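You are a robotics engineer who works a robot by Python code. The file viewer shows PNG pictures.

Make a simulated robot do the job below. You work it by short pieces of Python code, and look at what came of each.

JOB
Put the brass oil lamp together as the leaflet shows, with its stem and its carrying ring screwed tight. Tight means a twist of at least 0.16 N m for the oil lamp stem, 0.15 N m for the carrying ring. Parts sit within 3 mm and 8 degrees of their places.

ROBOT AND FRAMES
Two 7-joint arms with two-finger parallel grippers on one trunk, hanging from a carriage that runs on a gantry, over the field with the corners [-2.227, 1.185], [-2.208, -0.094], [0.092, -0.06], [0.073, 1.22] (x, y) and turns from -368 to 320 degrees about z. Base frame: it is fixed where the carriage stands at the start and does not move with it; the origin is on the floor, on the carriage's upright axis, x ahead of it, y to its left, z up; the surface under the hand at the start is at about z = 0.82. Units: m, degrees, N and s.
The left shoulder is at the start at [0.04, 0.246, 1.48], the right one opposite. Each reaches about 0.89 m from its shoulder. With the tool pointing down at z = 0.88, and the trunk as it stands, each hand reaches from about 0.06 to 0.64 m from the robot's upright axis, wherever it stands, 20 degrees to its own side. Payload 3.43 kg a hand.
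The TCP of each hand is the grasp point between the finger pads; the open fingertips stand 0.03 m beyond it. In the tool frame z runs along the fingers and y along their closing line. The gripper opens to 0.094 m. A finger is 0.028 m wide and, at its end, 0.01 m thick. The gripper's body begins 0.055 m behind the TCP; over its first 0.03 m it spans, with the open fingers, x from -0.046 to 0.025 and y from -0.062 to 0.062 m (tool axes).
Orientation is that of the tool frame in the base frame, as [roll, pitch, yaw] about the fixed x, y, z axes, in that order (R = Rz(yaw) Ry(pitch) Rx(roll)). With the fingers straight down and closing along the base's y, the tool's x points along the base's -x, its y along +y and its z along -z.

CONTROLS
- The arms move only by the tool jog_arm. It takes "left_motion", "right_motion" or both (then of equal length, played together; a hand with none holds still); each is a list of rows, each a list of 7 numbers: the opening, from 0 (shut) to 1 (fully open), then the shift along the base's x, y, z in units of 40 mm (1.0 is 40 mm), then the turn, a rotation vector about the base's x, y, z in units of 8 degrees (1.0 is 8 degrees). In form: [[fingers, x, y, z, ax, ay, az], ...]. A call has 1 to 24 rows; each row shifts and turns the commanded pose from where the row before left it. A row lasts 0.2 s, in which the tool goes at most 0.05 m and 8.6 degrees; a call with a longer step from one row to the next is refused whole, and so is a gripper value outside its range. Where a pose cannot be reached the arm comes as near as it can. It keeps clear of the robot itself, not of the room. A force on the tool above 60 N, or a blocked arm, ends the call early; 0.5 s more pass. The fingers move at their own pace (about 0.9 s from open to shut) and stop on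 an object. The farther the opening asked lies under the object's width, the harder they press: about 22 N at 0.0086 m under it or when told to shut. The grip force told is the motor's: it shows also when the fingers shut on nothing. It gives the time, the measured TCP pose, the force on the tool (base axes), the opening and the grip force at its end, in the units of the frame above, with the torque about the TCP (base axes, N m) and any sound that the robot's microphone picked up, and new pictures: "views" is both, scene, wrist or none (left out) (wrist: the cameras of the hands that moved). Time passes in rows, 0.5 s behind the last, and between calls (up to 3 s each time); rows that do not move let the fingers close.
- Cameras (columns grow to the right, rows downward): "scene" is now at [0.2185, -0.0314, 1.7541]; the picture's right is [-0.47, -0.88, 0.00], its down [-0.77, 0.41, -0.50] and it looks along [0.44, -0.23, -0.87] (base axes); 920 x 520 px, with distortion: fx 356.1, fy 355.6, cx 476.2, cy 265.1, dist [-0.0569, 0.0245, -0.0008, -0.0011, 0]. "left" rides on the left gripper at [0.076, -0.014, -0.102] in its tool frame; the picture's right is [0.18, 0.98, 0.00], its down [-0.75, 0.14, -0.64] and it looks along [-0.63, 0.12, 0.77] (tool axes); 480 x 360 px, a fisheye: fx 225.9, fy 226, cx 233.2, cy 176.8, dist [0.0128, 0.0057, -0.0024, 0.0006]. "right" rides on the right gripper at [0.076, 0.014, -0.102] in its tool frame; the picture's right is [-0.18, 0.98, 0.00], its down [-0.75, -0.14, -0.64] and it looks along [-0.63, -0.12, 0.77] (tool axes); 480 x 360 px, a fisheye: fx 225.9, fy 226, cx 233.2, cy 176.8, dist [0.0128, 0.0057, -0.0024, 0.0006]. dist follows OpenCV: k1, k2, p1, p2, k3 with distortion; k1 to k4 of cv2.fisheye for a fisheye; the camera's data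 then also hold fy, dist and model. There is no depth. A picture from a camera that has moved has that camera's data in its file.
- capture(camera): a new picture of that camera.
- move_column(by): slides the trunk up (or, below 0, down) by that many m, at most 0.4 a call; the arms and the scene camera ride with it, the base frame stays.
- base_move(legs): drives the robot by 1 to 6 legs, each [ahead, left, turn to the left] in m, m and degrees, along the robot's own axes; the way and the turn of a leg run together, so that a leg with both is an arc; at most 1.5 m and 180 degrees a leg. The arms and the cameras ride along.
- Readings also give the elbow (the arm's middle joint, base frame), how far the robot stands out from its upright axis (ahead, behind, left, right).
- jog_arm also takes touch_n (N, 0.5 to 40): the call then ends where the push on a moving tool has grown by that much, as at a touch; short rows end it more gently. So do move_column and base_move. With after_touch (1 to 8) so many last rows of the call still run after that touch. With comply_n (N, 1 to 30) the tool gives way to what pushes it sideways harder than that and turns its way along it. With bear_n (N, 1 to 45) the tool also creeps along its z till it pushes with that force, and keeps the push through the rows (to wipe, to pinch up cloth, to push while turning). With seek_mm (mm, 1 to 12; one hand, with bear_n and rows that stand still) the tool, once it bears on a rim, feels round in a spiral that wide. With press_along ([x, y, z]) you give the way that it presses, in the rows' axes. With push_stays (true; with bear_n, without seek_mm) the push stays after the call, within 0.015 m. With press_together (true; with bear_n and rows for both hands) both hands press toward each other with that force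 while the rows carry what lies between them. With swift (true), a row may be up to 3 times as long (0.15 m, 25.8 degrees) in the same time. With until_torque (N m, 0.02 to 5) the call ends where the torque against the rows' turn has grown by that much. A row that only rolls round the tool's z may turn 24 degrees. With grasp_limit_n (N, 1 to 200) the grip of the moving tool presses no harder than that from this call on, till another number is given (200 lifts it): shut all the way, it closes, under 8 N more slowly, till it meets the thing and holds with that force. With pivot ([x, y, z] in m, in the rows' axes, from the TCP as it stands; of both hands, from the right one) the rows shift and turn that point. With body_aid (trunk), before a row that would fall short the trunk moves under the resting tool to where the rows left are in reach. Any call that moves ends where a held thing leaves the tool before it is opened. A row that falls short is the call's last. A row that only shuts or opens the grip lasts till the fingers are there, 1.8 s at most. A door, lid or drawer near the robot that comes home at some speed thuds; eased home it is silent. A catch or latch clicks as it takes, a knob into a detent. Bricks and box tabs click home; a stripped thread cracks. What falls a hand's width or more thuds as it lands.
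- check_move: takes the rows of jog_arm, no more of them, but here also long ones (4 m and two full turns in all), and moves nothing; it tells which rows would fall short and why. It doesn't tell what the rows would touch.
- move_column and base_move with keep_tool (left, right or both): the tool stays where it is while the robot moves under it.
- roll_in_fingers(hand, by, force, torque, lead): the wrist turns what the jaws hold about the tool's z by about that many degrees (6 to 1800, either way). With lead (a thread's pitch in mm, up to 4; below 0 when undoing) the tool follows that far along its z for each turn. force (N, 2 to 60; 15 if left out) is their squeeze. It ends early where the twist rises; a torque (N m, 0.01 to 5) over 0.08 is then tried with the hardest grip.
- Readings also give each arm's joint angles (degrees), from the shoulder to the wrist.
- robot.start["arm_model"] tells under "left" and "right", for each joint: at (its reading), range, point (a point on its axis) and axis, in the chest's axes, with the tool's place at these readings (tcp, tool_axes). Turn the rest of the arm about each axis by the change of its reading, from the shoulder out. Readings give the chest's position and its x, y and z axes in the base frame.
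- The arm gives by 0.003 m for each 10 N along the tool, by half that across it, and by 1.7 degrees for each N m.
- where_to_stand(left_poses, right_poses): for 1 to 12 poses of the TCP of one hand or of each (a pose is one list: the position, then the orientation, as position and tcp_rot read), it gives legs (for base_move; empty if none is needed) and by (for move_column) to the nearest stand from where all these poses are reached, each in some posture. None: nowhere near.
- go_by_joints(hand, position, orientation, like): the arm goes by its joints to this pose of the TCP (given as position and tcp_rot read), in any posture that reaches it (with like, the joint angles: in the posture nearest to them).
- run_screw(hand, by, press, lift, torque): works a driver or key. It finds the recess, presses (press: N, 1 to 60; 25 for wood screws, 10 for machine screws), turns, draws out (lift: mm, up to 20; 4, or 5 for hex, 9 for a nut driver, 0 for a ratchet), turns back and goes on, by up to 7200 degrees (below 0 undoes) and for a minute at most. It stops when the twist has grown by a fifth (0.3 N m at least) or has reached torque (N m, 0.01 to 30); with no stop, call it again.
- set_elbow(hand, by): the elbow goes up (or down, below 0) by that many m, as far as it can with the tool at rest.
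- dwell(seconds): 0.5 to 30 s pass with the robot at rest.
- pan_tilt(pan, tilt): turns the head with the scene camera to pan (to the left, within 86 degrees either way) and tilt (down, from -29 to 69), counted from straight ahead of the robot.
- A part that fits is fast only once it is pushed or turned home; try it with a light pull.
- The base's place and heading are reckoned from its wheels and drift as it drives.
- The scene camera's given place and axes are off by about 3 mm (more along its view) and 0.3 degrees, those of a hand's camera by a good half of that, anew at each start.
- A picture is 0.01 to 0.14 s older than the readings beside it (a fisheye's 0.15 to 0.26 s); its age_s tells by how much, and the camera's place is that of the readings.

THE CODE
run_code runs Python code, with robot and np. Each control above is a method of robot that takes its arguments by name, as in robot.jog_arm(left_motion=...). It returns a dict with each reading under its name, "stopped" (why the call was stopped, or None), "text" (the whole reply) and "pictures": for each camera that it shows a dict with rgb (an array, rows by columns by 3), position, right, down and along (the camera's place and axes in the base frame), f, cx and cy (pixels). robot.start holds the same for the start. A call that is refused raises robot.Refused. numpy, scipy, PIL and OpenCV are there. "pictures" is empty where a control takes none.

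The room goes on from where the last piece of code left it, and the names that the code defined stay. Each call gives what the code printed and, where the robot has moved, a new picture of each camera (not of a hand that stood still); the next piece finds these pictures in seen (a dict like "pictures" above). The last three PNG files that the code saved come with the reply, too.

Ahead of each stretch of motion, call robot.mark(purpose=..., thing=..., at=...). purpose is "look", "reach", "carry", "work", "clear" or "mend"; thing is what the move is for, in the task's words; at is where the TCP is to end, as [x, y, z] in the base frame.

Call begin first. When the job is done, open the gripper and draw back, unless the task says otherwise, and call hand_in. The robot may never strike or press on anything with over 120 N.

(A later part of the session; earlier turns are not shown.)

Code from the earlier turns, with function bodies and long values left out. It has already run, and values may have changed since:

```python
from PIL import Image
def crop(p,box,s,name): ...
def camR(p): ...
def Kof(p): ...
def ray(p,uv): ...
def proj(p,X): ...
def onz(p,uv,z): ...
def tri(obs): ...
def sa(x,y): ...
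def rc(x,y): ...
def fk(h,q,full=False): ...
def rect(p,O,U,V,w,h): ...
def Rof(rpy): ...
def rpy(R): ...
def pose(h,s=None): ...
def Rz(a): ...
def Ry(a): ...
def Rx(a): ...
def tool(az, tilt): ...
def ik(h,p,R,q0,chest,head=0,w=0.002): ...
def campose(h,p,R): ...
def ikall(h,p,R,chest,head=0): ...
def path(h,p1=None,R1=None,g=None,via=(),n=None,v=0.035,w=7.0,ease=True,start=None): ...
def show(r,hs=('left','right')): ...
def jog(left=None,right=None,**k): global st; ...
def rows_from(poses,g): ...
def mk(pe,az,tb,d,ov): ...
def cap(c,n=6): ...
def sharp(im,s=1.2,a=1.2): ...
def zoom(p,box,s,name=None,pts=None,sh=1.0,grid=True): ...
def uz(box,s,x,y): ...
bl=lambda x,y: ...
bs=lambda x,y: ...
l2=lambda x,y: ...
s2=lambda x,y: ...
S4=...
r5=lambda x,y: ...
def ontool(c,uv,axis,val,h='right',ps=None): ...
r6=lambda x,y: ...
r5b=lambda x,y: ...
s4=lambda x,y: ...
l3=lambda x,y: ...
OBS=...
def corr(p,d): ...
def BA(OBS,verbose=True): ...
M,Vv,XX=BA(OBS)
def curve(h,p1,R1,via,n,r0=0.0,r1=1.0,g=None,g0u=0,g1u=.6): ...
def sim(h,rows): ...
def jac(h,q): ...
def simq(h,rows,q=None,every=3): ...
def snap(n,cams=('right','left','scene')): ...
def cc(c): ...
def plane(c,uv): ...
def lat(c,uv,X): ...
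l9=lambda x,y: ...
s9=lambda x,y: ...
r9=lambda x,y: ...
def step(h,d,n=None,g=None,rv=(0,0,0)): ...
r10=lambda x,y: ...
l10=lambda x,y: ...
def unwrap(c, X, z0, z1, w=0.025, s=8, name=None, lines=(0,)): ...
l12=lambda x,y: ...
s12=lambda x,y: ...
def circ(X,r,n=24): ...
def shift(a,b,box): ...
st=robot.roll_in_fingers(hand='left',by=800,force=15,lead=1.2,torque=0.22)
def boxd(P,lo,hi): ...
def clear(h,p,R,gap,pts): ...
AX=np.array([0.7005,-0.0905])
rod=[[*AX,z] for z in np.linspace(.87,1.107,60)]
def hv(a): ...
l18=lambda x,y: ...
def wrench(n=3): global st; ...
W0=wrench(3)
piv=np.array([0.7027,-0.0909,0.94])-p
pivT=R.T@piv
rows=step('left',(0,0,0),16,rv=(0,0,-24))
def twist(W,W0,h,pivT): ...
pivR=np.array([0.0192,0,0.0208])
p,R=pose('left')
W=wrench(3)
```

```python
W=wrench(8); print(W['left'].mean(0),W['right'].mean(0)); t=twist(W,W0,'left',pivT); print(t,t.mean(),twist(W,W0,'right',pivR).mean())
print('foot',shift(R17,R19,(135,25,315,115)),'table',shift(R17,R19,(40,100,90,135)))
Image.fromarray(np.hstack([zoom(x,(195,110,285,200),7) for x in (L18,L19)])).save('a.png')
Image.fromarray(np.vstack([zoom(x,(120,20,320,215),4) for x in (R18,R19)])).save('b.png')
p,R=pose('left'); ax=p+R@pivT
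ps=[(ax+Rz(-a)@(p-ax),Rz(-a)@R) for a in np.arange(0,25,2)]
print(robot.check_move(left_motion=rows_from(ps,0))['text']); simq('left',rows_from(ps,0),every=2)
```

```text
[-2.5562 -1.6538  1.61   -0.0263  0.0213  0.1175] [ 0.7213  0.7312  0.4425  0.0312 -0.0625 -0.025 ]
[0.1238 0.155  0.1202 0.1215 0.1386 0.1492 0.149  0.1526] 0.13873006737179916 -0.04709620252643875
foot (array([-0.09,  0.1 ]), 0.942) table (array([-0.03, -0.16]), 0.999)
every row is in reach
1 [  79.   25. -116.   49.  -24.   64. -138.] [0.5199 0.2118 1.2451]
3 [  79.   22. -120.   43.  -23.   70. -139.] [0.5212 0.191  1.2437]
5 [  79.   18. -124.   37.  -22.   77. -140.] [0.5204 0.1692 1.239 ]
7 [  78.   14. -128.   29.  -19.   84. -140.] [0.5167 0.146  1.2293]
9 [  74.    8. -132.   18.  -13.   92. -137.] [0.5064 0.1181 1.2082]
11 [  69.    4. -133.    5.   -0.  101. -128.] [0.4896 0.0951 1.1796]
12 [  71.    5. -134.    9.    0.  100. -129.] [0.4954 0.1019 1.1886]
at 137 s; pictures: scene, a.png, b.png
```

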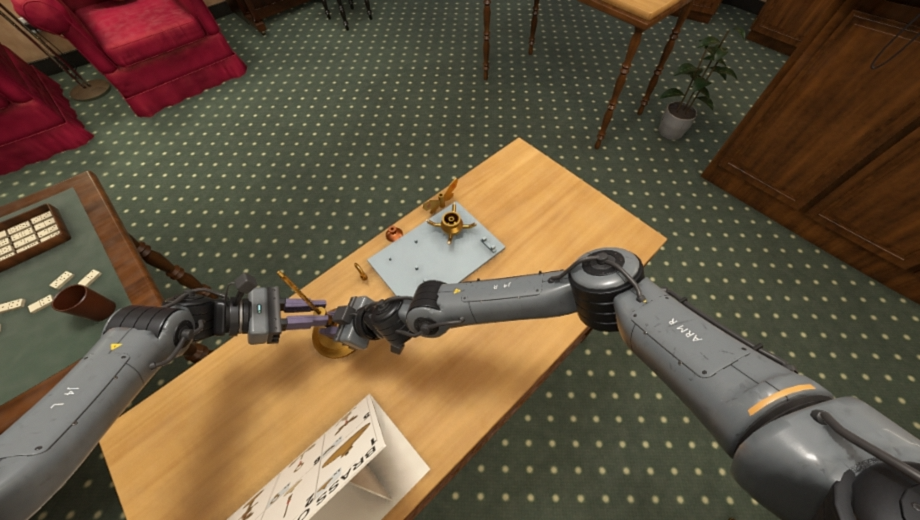

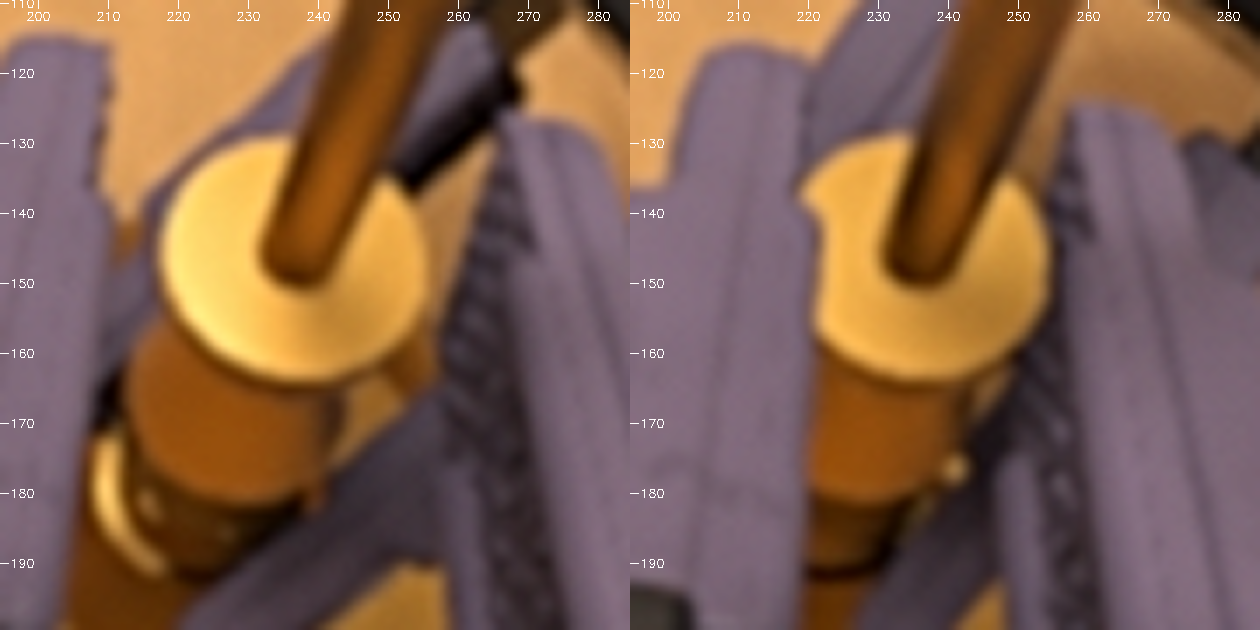

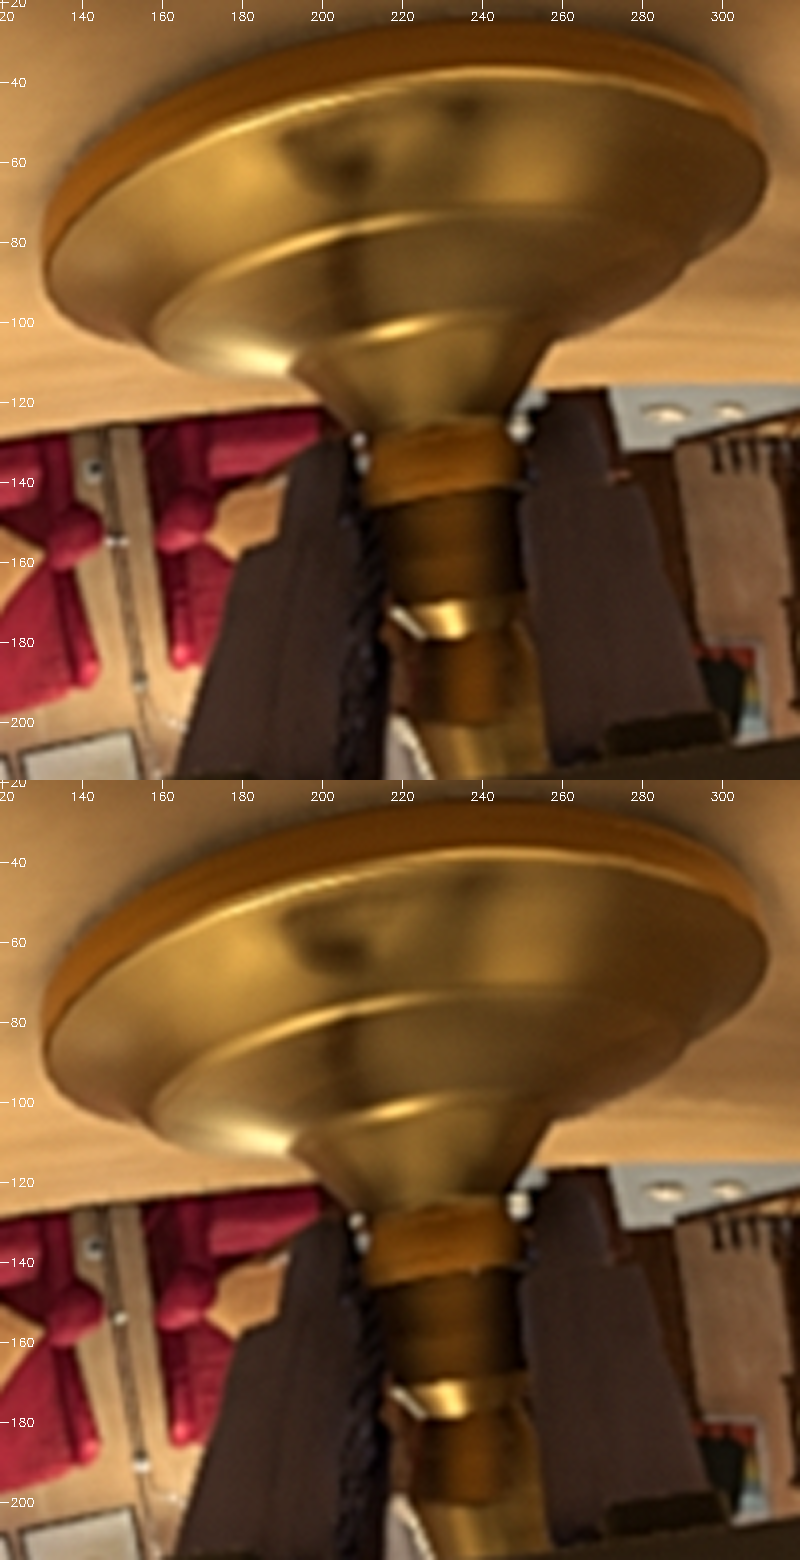

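```python
p,R=pose('left')
jog(left=step('left',(-0.0004,-0.0003,0.0003),10,rv=(0,0,-15)),pivot=list(map(float,R@pivT)),until_torque=0.13)
W=wrench(4); print(W['left']); print(twist(W,W0,'left',pivT),twist(W,W0,'right',pivR))
```

```text
t 138.2 stopped: stopped in row 3 (left hand): the torque grew by the amount asked; the commanded pose is now the measured one chest [0.0885, -0.0527, 1.3191] [0.0887, -0.0504, -15.0]
  left [0.7078, -0.0782, 0.9477] [179.8, -57.8, -115.7] F [0.1, 0.3, -0.1] M [0.03, -0.03, -0.07] gap 0.0237 22.2 
    q [79.0, 26.1, -115.8, 49.7, -24.3, 63.4, -137.7] elbow [0.5191, 0.2136, 1.2481]
  {"left joints allow a turn about the tool's z of": [90.0, -350.0], 'stopped in row 3 (left hand)': 'the torque grew by the amount asked; the commanded pose is now the measured one'}
[[ 0.48 -0.33 -0.04  0.   -0.02 -0.14]
 [ 0.59 -0.34 -0.23 -0.02 -0.07 -0.09]
 [ 0.62  0.19  0.14 -0.02 -0.03 -0.14]
 [ 1.08  0.39  0.28  0.02 -0.04 -0.11]]
[-0.1546 -0.1062 -0.1536 -0.1289] [-0.0113 -0.0324 -0.0913 -0.083 ]
at 140 s; pictures: scene
```

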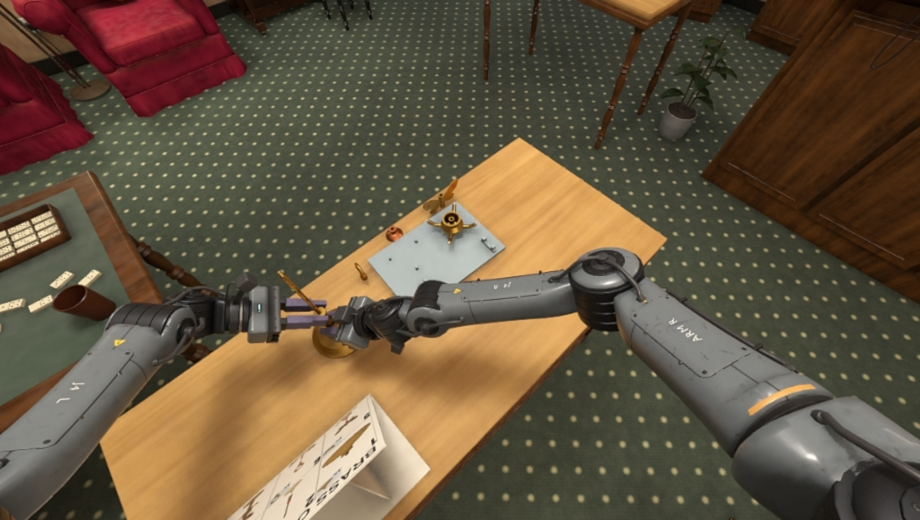

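```python
p,R=pose('left')
rows=[[0,0,0,0,0,0,-a/8] for a in [.8,1,1,1,1,1,1,.8,.6,.45,.3,.2,.15,.1,.1,.08]]
jog(left=rows,pivot=list(map(float,R@pivT)),until_torque=0.5)
W=wrench(4); print(W['left']); print(twist(W,W0,'left',pivT),twist(W,W0,'right',pivR))
```

```text
t 143.8 stopped: None chest [0.0885, -0.0526, 1.3191] [0.0887, -0.0504, -15.0]
  left [0.7101, -0.0781, 0.9475] [179.0, -58.1, -124.0] F [-1.5, 1.3, 0.8] M [0.02, 0.0, 0.17] gap 0.0237 22.4 
    q [78.8, 17.4, -124.6, 36.0, -20.7, 77.9, -139.4] elbow [0.5195, 0.1687, 1.2379]
  {"left joints allow a turn about the tool's z of": [90.0, -330.0]}
[[-1.71  0.6   0.55  0.    0.06  0.16]
 [-1.66  0.71  0.21  0.02  0.04  0.15]
 [-1.36  1.23  0.52  0.04  0.03  0.17]
 [-1.34  0.94  0.23  0.    0.05  0.16]]
[0.181  0.1712 0.1914 0.1789] [-0.0182  0.0017 -0.1169 -0.0763]
at 146 s; pictures: scene, left
```

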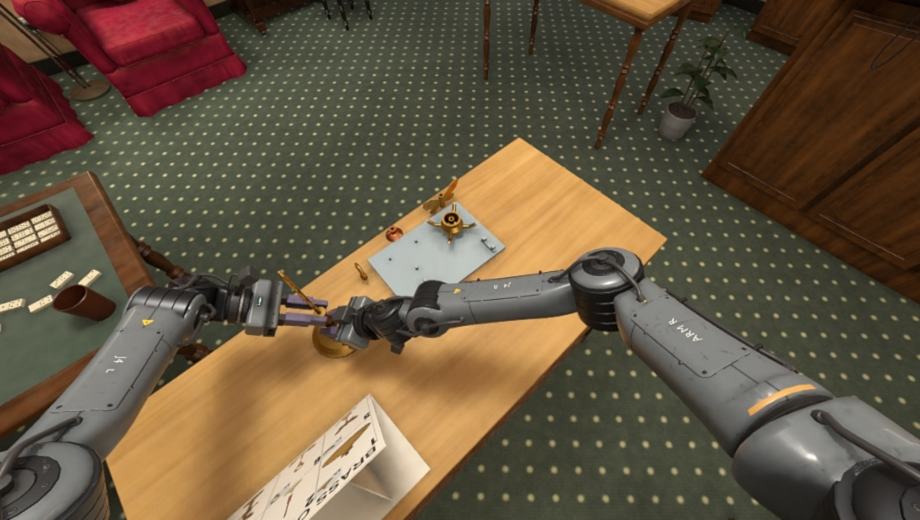

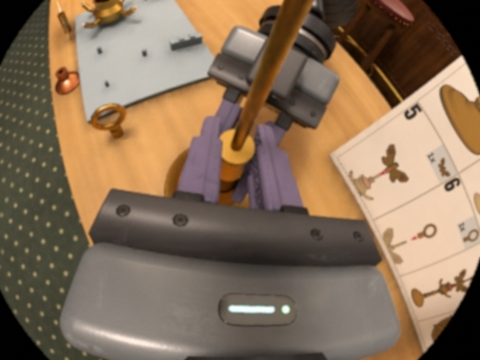

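```python
robot.mark(purpose='clear',thing='oil lamp stem',at=[0.69,0.035,1.186])
jog(left=step('left',(0,0,0),2,g=0.55),right=step('right',(0,0,0),2,g=0.55))
pLv=np.r_[AX,1.186]-0.125*hv(-85); RLv=tool(-85,68)
pl,Rl=pose('left'); pr,Rr_=pose('right')
rowsL=curve('left',pLv,RLv,[pl+0.08*hv(60)+[0,0,0.04]],16,r0=.15,g=0.8)
Rf=tool(178.3,-50); pfpre=np.array([0.690,-0.4615,0.985])
rowsR=curve('right',pfpre,Rf,[pr+0.10*hv(215)+[0,0,0.06],(0.62,-0.40,1.0)],16,r0=.25,g=0.75,g0u=.2,g1u=.7)
simq('left',rowsL,every=5);simq('right',rowsR,every=5)
for (p_,R_),(p2,R2_) in list(zip(sim('left',rowsL),sim('right',rowsR)))[:8]: print(clear('left',p_,R_,.05,rod),clear('right',p2,R2_,.05,rod),p2)
c=robot.check_move(left_motion=rowsL,right_motion=rowsR);print(c['text'])
if 'every row' in c['text']:
    robot.mark(purpose='reach',thing='oil lamp font',at=[0.726,-0.462,0.876])
    jog(left=rowsL,right=rowsR)
    snap(20)
    if st['left_elbow'][2]>1.26 and st['stopped'] is None:
        st=robot.move_column(by=-0.06); show(st); snap(21)
```

```text
t 146.8 stopped: None chest [0.0884, -0.0527, 1.3192] [0.0887, -0.0504, -15.0]
  left [0.7102, -0.078, 0.9475] [179.6, -57.8, -124.7] F [-0.5, -0.5, -0.1] M [-0.01, 0.0, 0.02] gap 0.0513 0.0 
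    q [78.9, 17.3, -124.8, 35.9, -20.5, 77.9, -139.5] elbow [0.5195, 0.1687, 1.2379]
  right [0.6891, -0.0984, 0.8845] [179.6, 55.2, -145.3] F [-0.8, -0.5, 0.2] M [-0.03, 0.0, -0.02] gap 0.0516 0.0 
    q [59.2, 13.7, -95.8, 71.4, -8.3, -16.8, 72.4] elbow [0.3271, -0.4242, 1.1415]
  {'left_mean force': [-0.61, 0.31, 0.2], 'right_mean force': [0.18, 0.24, -0.13], "left joints allow a turn about the tool's z of": [90.0, -330.0], "right joints allow a turn about the tool's z of": [170.0, -290.0]}
1 [  79.   18. -125.   36.  -20.   79. -140.] [0.5209 0.1697 1.2405]
6 [  87.   35. -117.   56.  -27.   69. -138.] [0.5161 0.2677 1.2912]
11 [  88.   57. -101.   83.  -28.   50. -124.] [0.4625 0.3783 1.3057]
16 [  89.   71.  -93.  101.  -25.   36. -109.] [0.406  0.438  1.3144]
1 [ 59.  16. -96.  75.  -9. -18.  73.] [ 0.3247 -0.4356  1.1467]
6 [ 63.  37. -94.  97. -12. -23.  77.] [ 0.2665 -0.5397  1.1856]
11 [ 66.  49. -90. 101. -18. -28.  87.] [ 0.2208 -0.5854  1.2175]
16 [ 68.  48. -87.  87. -24. -27.  95.] [ 0.2323 -0.5821  1.2273]
[0.057 0.051 0.025] [0.045 0.142 0.024] [ 0.68   -0.1059  0.8914]
[0.071 0.065 0.023] [0.068 0.165 0.024] [ 0.6649 -0.1244  0.9045]
[0.084 0.077 0.026] [0.089 0.186 0.038] [ 0.6535 -0.1461  0.9165]
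[0.095 0.09  0.033] [0.11  0.207 0.058] [ 0.6451 -0.1698  0.9272]
[0.104 0.103 0.04 ] [0.131 0.227 0.078] [ 0.6391 -0.1946  0.937 ]
[0.112 0.116 0.047] [0.151 0.245 0.099] [ 0.6352 -0.2201  0.9459]
[0.12  0.13  0.053] [0.167 0.262 0.122] [ 0.633  -0.2461  0.954 ]
[0.127 0.144 0.059] [0.182 0.278 0.146] [ 0.6325 -0.2724  0.9613]
every row is in reach
t 150.5 stopped: None chest [0.0882, -0.0527, 1.319] [0.0887, -0.0504, -15.0]
  left [0.6889, 0.0315, 1.1877] [179.6, -68.1, -84.8] F [-0.5, -0.6, 0.6] M [0.02, 0.0, -0.03] gap 0.0754 0.2 
    q [89.2, 70.5, -93.3, 101.3, -24.2, 35.7, -108.1] elbow [0.4059, 0.437, 1.3166]
  right [0.6887, -0.4632, 0.9865] [-179.6, 50.1, 178.6] F [0.3, -0.4, 0.0] M [-0.01, 0.01, 0.0] gap 0.0705 0.1 
    q [68.3, 48.0, -86.5, 87.1, -24.4, -27.1, 94.5] elbow [0.2274, -0.5823, 1.2298]
  {"left joints allow a turn about the tool's z of": [70.0, -290.0], "right joints allow a turn about the tool's z of": [190.0, -300.0]}
t 151.8 stopped: None chest [0.0892, -0.0531, 1.2587] [0.0887, -0.0504, -15.0]
  left [0.6895, 0.0319, 1.129] [179.8, -68.2, -84.9] F [-0.6, 1.1, 0.6] M [0.0, -0.03, 0.0] gap 0.0754 0.1 
    q [87.7, 70.4, -91.6, 101.1, -24.9, 35.7, -108.6] elbow [0.4081, 0.4377, 1.2549]
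  right [0.6892, -0.4644, 0.9281] [-179.6, 50.1, 178.6] F [-0.4, -0.3, 0.3] M [-0.01, 0.0, 0.01] gap 0.0705 0.0 
    q [68.2, 47.9, -86.6, 86.9, -24.3, -27.0, 94.3] elbow [0.2276, -0.5845, 1.1704]
at 152 s; pictures: scene, right, left
```

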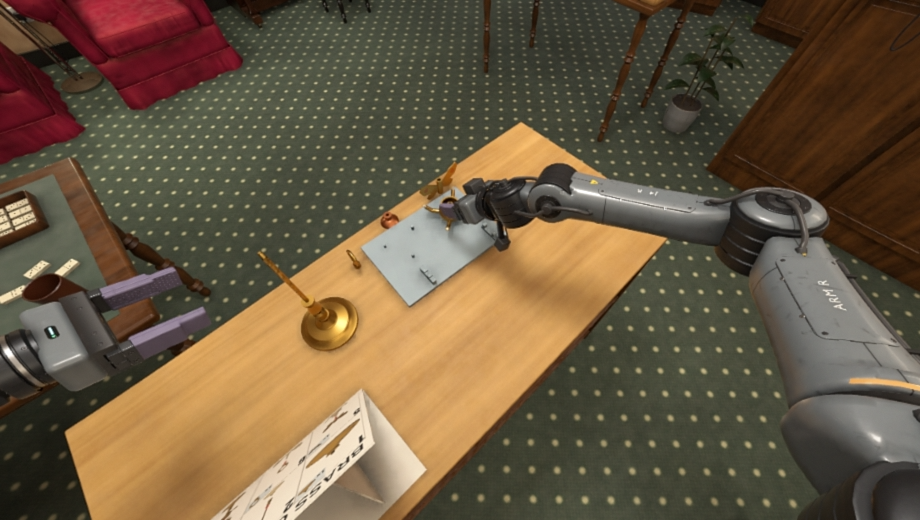

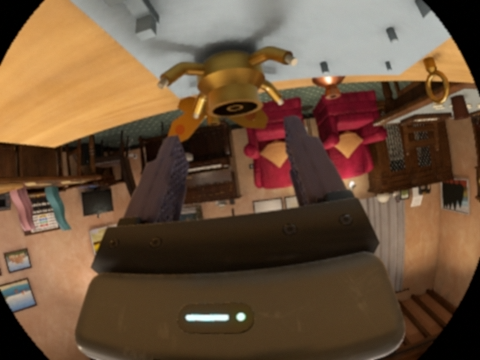

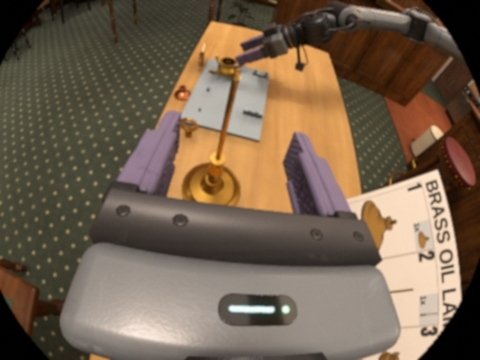

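```python
zoom(R21,(150,35,360,145),6,'a.png'); zoom(R20,(150,0,360,110),6,'b.png')
unwrap(R21,XX['fonttop'],.81,.90,w=.07,s=8,name='c.png',lines=(0,-27,27));
```

```text
R21 picture right = [-0.1 -1. ]
at 152 s; pictures: a.png, b.png, c.png
```

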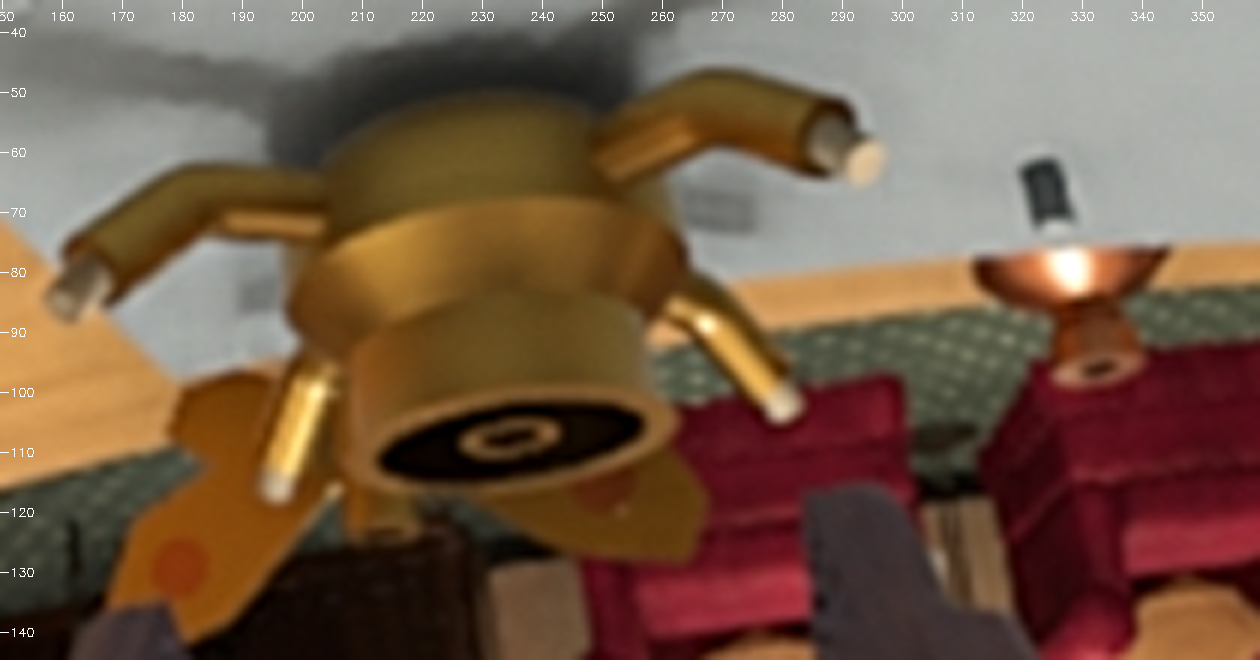

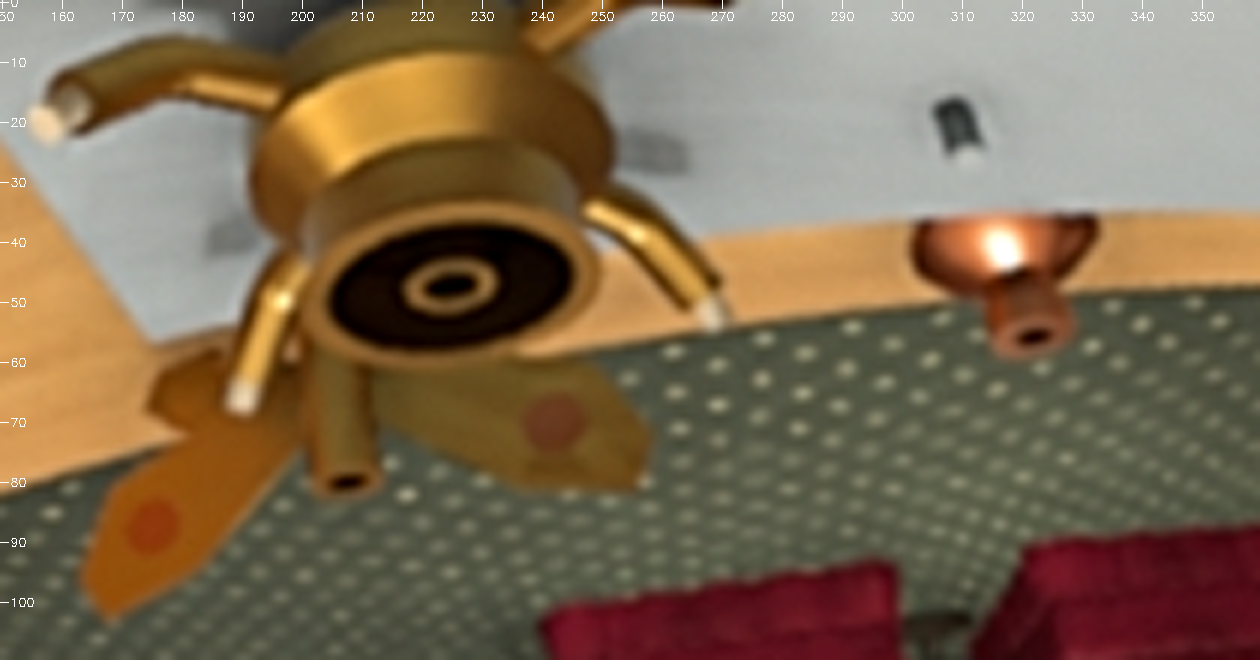

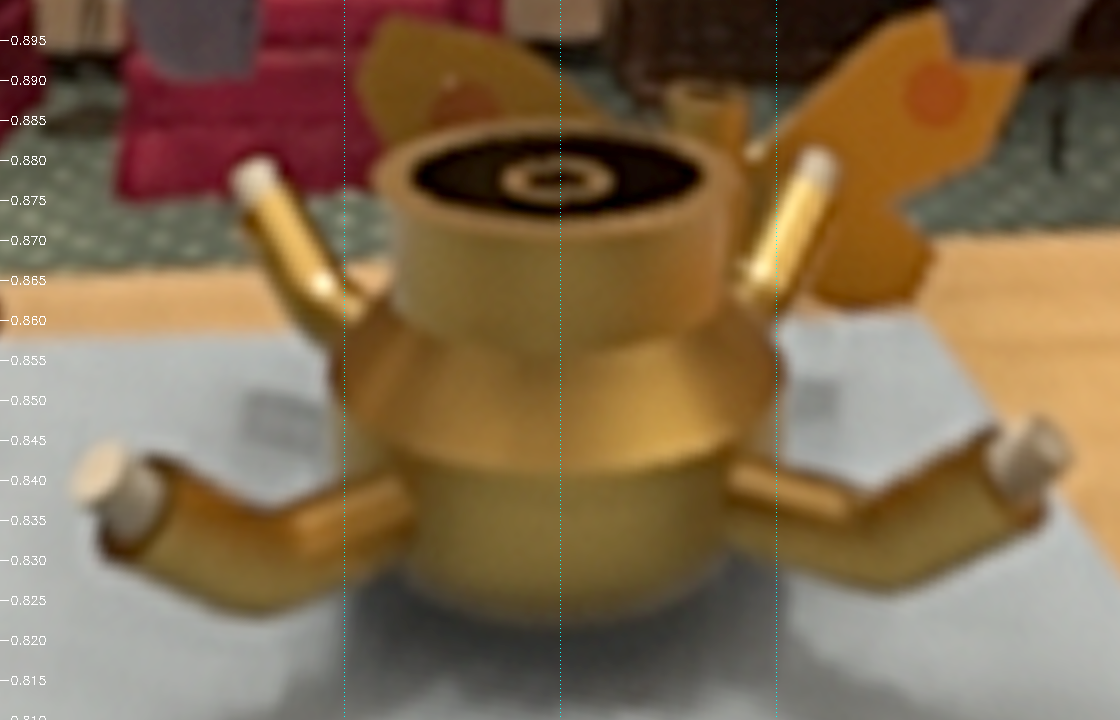

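```python
r21=lambda x,y:uz((150,35),6,x,y); r20=lambda x,y:uz((150,0),6,x,y)
OBS['fonttop']+=[(R21,r21(510,438)),(R20,r20(451,285))]
OBS['wick3']+=[(R21,r21(60,302)),(R20,r20(46,124))]
OBS['wick2']+=[(R21,r21(866,162))]
OBS['wick1']+=[(R21,r21(787,410)),(R20,r20(714,320))]
OBS['wick4']+=[(R21,r21(274,493)),(R20,r20(240,405))]
OBS['refltop']+=[(R21,r21(383,534)),(R20,r20(346,482))]
OBS['lidtop']+=[(R21,r21(1097,369)),(R20,r20(1033,336))]
OBS['spot1']+=[(R21,r21(180,567)),(R20,r20(154,527))]
OBS['spot2']+=[(R20,r20(555,422))]
OBS['peg2']+=[(R21,r21(1056,228)),(R20,r20(967,158))]
OBS['matFR']+=[(R20,r20(150,345))]
OBS['tipup']=[(L12,l12(427,548)),(S12,s12(531,550))]
OBS['boss']+=[(L9,l9(370,357)),(S4,uz((305,300),9,241,224)),(R13,uz((120,30),5,543,541))]
M,Vv,XX=BA(OBS)
```

```text
L [-1.6911  0.4192  0.1274] [-0.0503  0.0355 -0.0743]
R [ 0.2295 -2.2919 -3.1521] [-0.0639  0.0998  0.0268]
S [-0.9375 -0.5458  1.402 ] [ 0.1309 -0.1565 -0.2657]
rms 0.689431241941316 {'R5': [0.1, 0.5, -0.1], 'R6': [0.2, -0.6, 0.1], 'S4': [0.0, -0.1, 0.1], 'S2': [-0.0, -0.1, -0.0], 'R1': [-0.1, 0.1, 0.0], 'L2': [-0.3, -0.1, -0.1], 'S1': [0.0, 0.1, -0.0], 'R21': [-0.3, -0.4, -0.3], 'R20': [0.5, 0.2, 0.2], 'L3': [0.2, 0.1, 0.1], 'L1': [-0.0, 0.1, 0.0], 'L9': [-0.1, -0.0, -0.0], 'R13': [-0.5, 0.1, 0.0], 'R2': [0.1, -0.2, -0.1], 'L12': [0.0, 0.0, -0.0], 'S12': [-0.0, 0.0, -0.0]}
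matNR [ 0.6054 -0.5284  0.8287] [0.8 1.4 1.9]
fonttop [ 0.7374 -0.4632  0.8765] [1.1 0.9 1.1]
wick3 [ 0.6914 -0.507   0.8636] [1.  1.  1.1]
wick2 [ 0.694  -0.4168  0.8645] [1.  0.9 1.1]
wick1 [ 0.7839 -0.4198  0.8641] [1.2 0.9 1.1]
wick4 [ 0.7808 -0.5093  0.8641] [1.4 1.1 1.2]
refltop [ 0.8253 -0.5006  0.8639] [1.6 1.1 1.2]
lidtop [ 0.836  -0.3442  0.8467] [1.5 1.  1.3]
peg2 [ 0.7696 -0.3695  0.842 ] [1.4 1.  1.4]
collar [ 0.6377 -0.4349  0.8531] [0.9 1.1 3.4]
boss [ 0.7007 -0.0908  0.8692] [0.8 0.7 1. ]
matNL [ 0.6148 -0.2408  0.8267] [0.9 1.  1.4]
spot1 [ 0.8292 -0.5469  0.8615] [1.8 1.4 1.3]
spot2 [ 0.8209 -0.4545  0.8615] [2.  1.  1.6]
matFL [ 0.8121 -0.2456  0.8287] [1.2 1.  1.8]
matFR [ 0.8048 -0.5352  0.8287] [2.1 1.5 2. ]
tip [ 0.6436 -0.2677  0.8497] [0.9 0.9 1.5]
tipup [ 0.6991 -0.0905  1.1107] [1.2 1.4 1.8]
at 152 s; pictures: none, as the robot has not moved
```

```python
CT={}
for h,s in (('left',1),('right',-1)):
    Mx=np.array([[0.1853*s,0.9827,0],[-0.7537,0.1422*s,-0.6416],[-0.6305,0.119*s,0.767]]).T
    U_,_,Vt_=np.linalg.svd(Mx); CT[h]=(np.array([0.0764,-0.0144*s,-0.1025]),U_@Vt_)
def posec(h,c=None):
    c=c or robot.capture(camera=h)['pictures'][h]; R=camR(c)@CT[h][1].T; return c['position']-R@CT[h][0],R
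for n in (9,10,11,13,14,15,16,17,20,21):
    c=globals()['R%d'%n]; l=globals()['L%d'%n]; print(n,posec('right',c)[0],(c['pr'][0]-posec('right',c)[0])*1000,(l['pl'][0]-posec('left',l)[0])*1000)
pf=XX['fonttop']+[0,0,0.0145]-0.0125*hv(-1.7)
jog(right=path('right',pf,Rf,g=0.66,via=[pf+[-0.012,0,0.018]],v=0.014,start=posec('right')))
snap(22,('right',))
p,R=posec('right',R22); print(p,R.T@(XX['fonttop']-p))
unwrap(R22,XX['fonttop'],.82,.91,w=.06,s=8,name='c.png',lines=(0,-23,23));
```

```text
9 [ 0.6892 -0.0997  1.0236] [ 0.6246 -0.4157 -1.9042] [-0.4601 -0.0987  0.0162]
10 [ 0.6904 -0.0988  0.9932] [ 0.4619  0.1145 -1.0816] [-0.4369 -0.112  -0.062 ]
11 [ 0.6892 -0.0979  0.9835] [ 0.3205  0.2425 -2.6293] [-0.3469 -0.1214 -0.0554]
13 [ 0.6858 -0.0985  0.8898] [-1.1795  0.7451 -2.182 ] [ 0.0463 -0.3629  1.1417]
14 [ 0.6878 -0.0988  0.8861] [ 0.7836  0.4646 -1.821 ] [ 0.0583 -0.3527  1.1302]
15 [ 0.688  -0.0989  0.8862] [ 0.7107  0.5056 -1.7376] [-0.6147  1.0155  0.6154]
16 [ 0.6878 -0.0995  0.886 ] [ 1.071   1.1004 -1.6248] [-0.6006  0.5479  0.1091]
17 [ 0.688  -0.0996  0.8861] [ 1.0897  1.0695 -1.5796] [-1.3534  2.3809 -1.353 ]
20 [ 0.6879 -0.4647  0.9883] [ 0.8032  1.5336 -1.8333] [-0.8318 -1.3315 -0.068 ]
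21 [ 0.6894 -0.465   0.9291] [-0.2082  0.6277 -1.0263] [-0.2201 -0.244   1.1394]
t 153.1 stopped: None chest [0.089, -0.0531, 1.2586] [0.0887, -0.0504, -15.0]
  right [0.724, -0.4617, 0.8895] [179.8, 49.8, 178.0] F [-0.3, -0.2, 0.5] M [0.03, -0.03, -0.01] gap 0.0626 0.1 
    q [66.1, 40.0, -86.9, 73.9, -20.8, -22.8, 91.0] elbow [0.2616, -0.5551, 1.1454]
  {"right joints allow a turn about the tool's z of": [200.0, -300.0]}
[ 0.726  -0.4639  0.8911] [0.0038 0.0011 0.0181]
R22 picture right = [-0.13 -0.99]
at 153 s; pictures: scene, right, c.png
```

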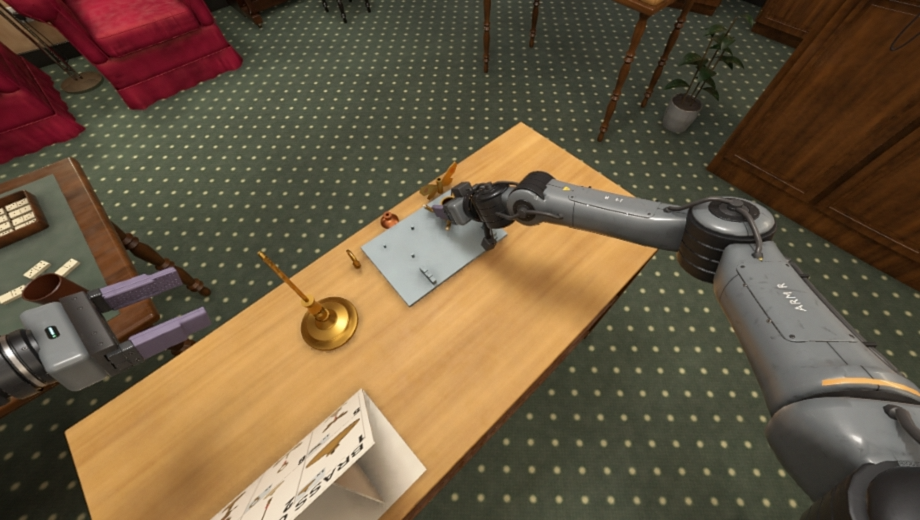

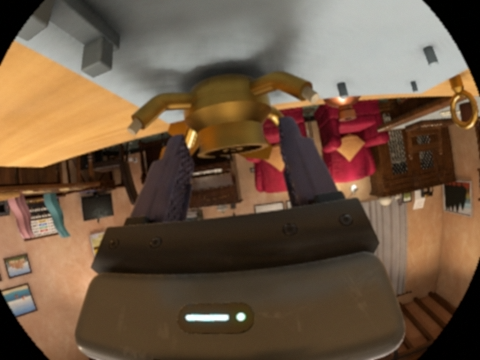

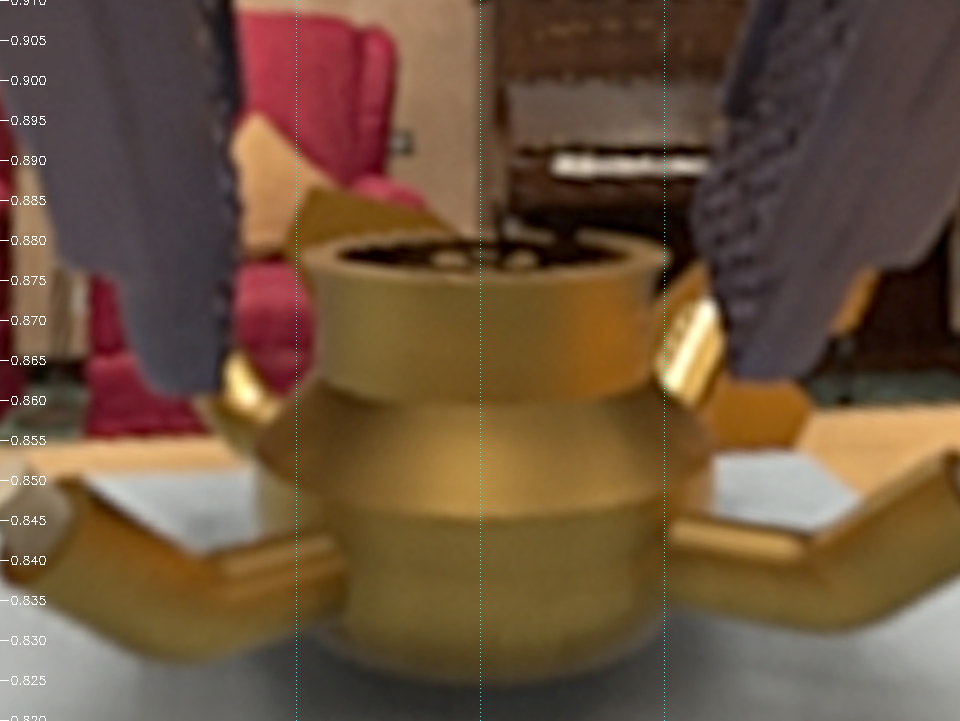

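```python
jog(right=step('right',(-0.0003,-0.0012,0.0008),1,g=0.55)+step('right',(0,0,0),2,g=0))
snap(23,('right',))
robot.mark(purpose='carry',thing='oil lamp font',at=[0.692,-0.099,1.003])
jog(right=path('right',pose('right')[0]+[0,0,0.04],n=4))
snap(24,('right',))
Image.fromarray(np.vstack([zoom(x,(120,60,330,170),4) for x in (R22,R23,R24)])).save('a.png')
print(shift(R23,R24,(205,85,258,150)))
```

```text
t 154.6 stopped: None chest [0.0894, -0.0531, 1.2586] [0.0887, -0.0504, -15.0]
  right [0.7252, -0.4634, 0.892] [179.5, 50.3, 178.0] F [1.2, 0.8, 3.2] M [-0.03, -0.1, -0.02] gap 0.0435 21.3 
    q [65.9, 40.4, -86.8, 74.4, -20.3, -22.8, 90.7] elbow [0.2568, -0.5563, 1.1474]
  {'left_mean force': [0.12, -0.17, 0.08], 'right_mean force': [1.28, 0.5, 3.8], "right joints allow a turn about the tool's z of": [200.0, -300.0]}
t 155.8 stopped: None chest [0.0888, -0.053, 1.2583] [0.0887, -0.0504, -15.0]
  right [0.7234, -0.462, 0.9303] [179.7, 49.8, 178.0] F [-1.1, 0.1, -2.2] M [0.01, 0.05, 0.02] gap 0.0435 21.9 
    q [69.7, 42.4, -86.0, 78.7, -25.9, -24.2, 94.1] elbow [0.2573, -0.5668, 1.1688]
  {"right joints allow a turn about the tool's z of": [200.0, -300.0]}
(array([-0.44, -0.12]), 0.952)
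at 156 s; pictures: scene, right, a.png
```

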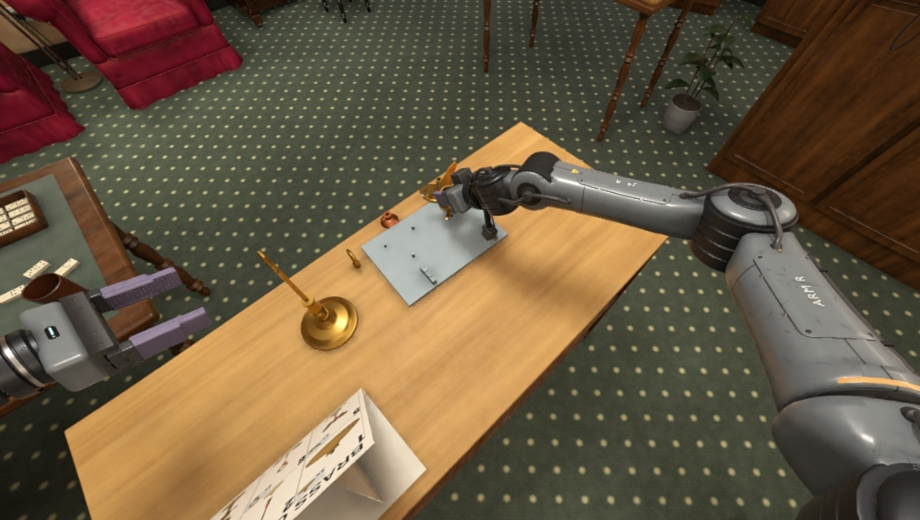

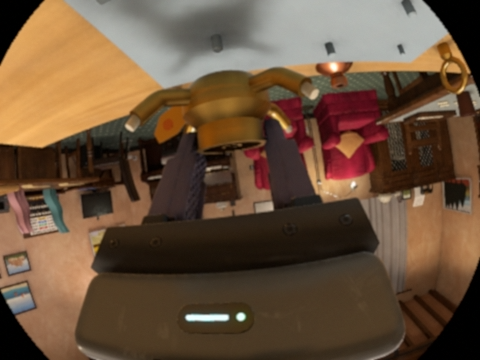

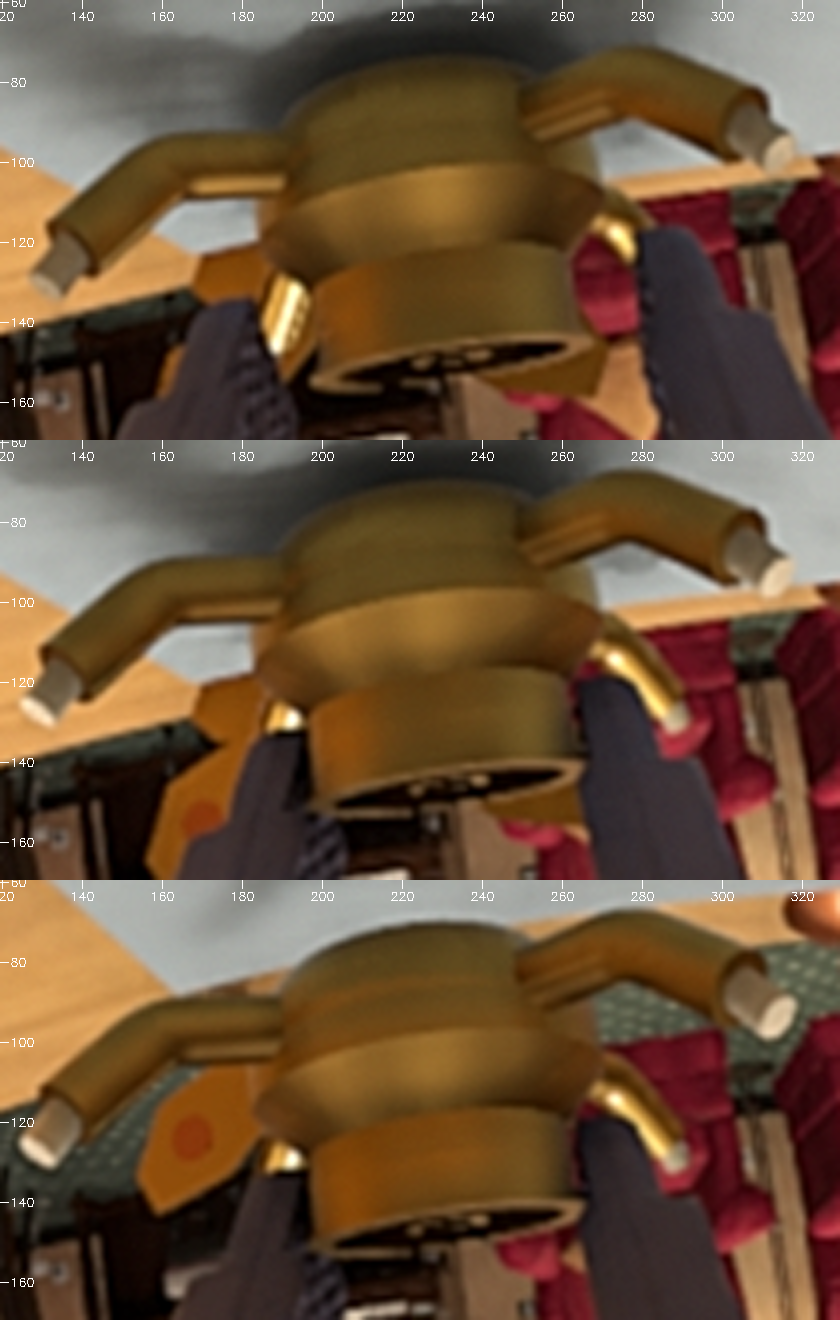

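```python
AX=np.array([0.7002,-0.0904])
Rs=tool(215,-50); pov=np.r_[AX,1.182]-0.0128*hv(35)
rows=curve('right',pov,Rs,[(0.715,-0.43,1.10),(0.69,-0.26,1.24),pov+[0,-0.02,0.04]],15)
simq('right',rows,every=5)
for p_,R_ in sim('right',rows)[-7:]: print(p_)
c=robot.check_move(right_motion=rows);print(c['text'])
if 'every row' in c['text']:
    jog(right=rows); snap(25)
    Image.fromarray(np.hstack([unwrap(x,AX,1.06,1.185,w=.035,s=8,lines=(0,-28,28,-4,4)) for x in (R25,L25)])).save('a.png')
    zoom(L25,(150,0,330,150),6,'b.png')
```

```text
1 [ 71.  43. -85.  81. -28. -23.  94.] [ 0.2566 -0.5696  1.1752]
6 [ 85.  43. -79.  93. -50. -19. 102.] [ 0.2721 -0.5703  1.2398]
11 [ 94.  29. -75.  93. -60. -15. 109.] [ 0.3299 -0.512   1.2893]
15 [ 94.  16. -77.  89. -57. -15. 108.] [ 0.3706 -0.4474  1.2867]
[ 0.6995 -0.2834  1.1701]
[ 0.6967 -0.2509  1.1861]
[ 0.6943 -0.2166  1.1981]
[ 0.6922 -0.1811  1.2052]
[ 0.6906 -0.1448  1.2054]
[ 0.6898 -0.1103  1.1948]
[ 0.6897 -0.0977  1.182 ]
every row is in reach
t 159.3 stopped: None chest [0.0882, -0.0529, 1.2569] [0.0887, -0.0504, -15.0]
  right [0.6928, -0.0974, 1.1807] [180.0, 50.2, -145.1] F [0.5, -0.4, -2.8] M [0.02, 0.05, 0.05] gap 0.0435 21.4 
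    q [93.9, 15.6, -77.2, 87.9, -56.7, -15.0, 107.4] elbow [0.3707, -0.445, 1.286]
  {"right joints allow a turn about the tool's z of": [80.0, -320.0]}
R25 picture right = [ 0.49 -0.87]
L25 picture right = [-1.   -0.01]
at 159 s; pictures: scene, right, a.png, b.png
```

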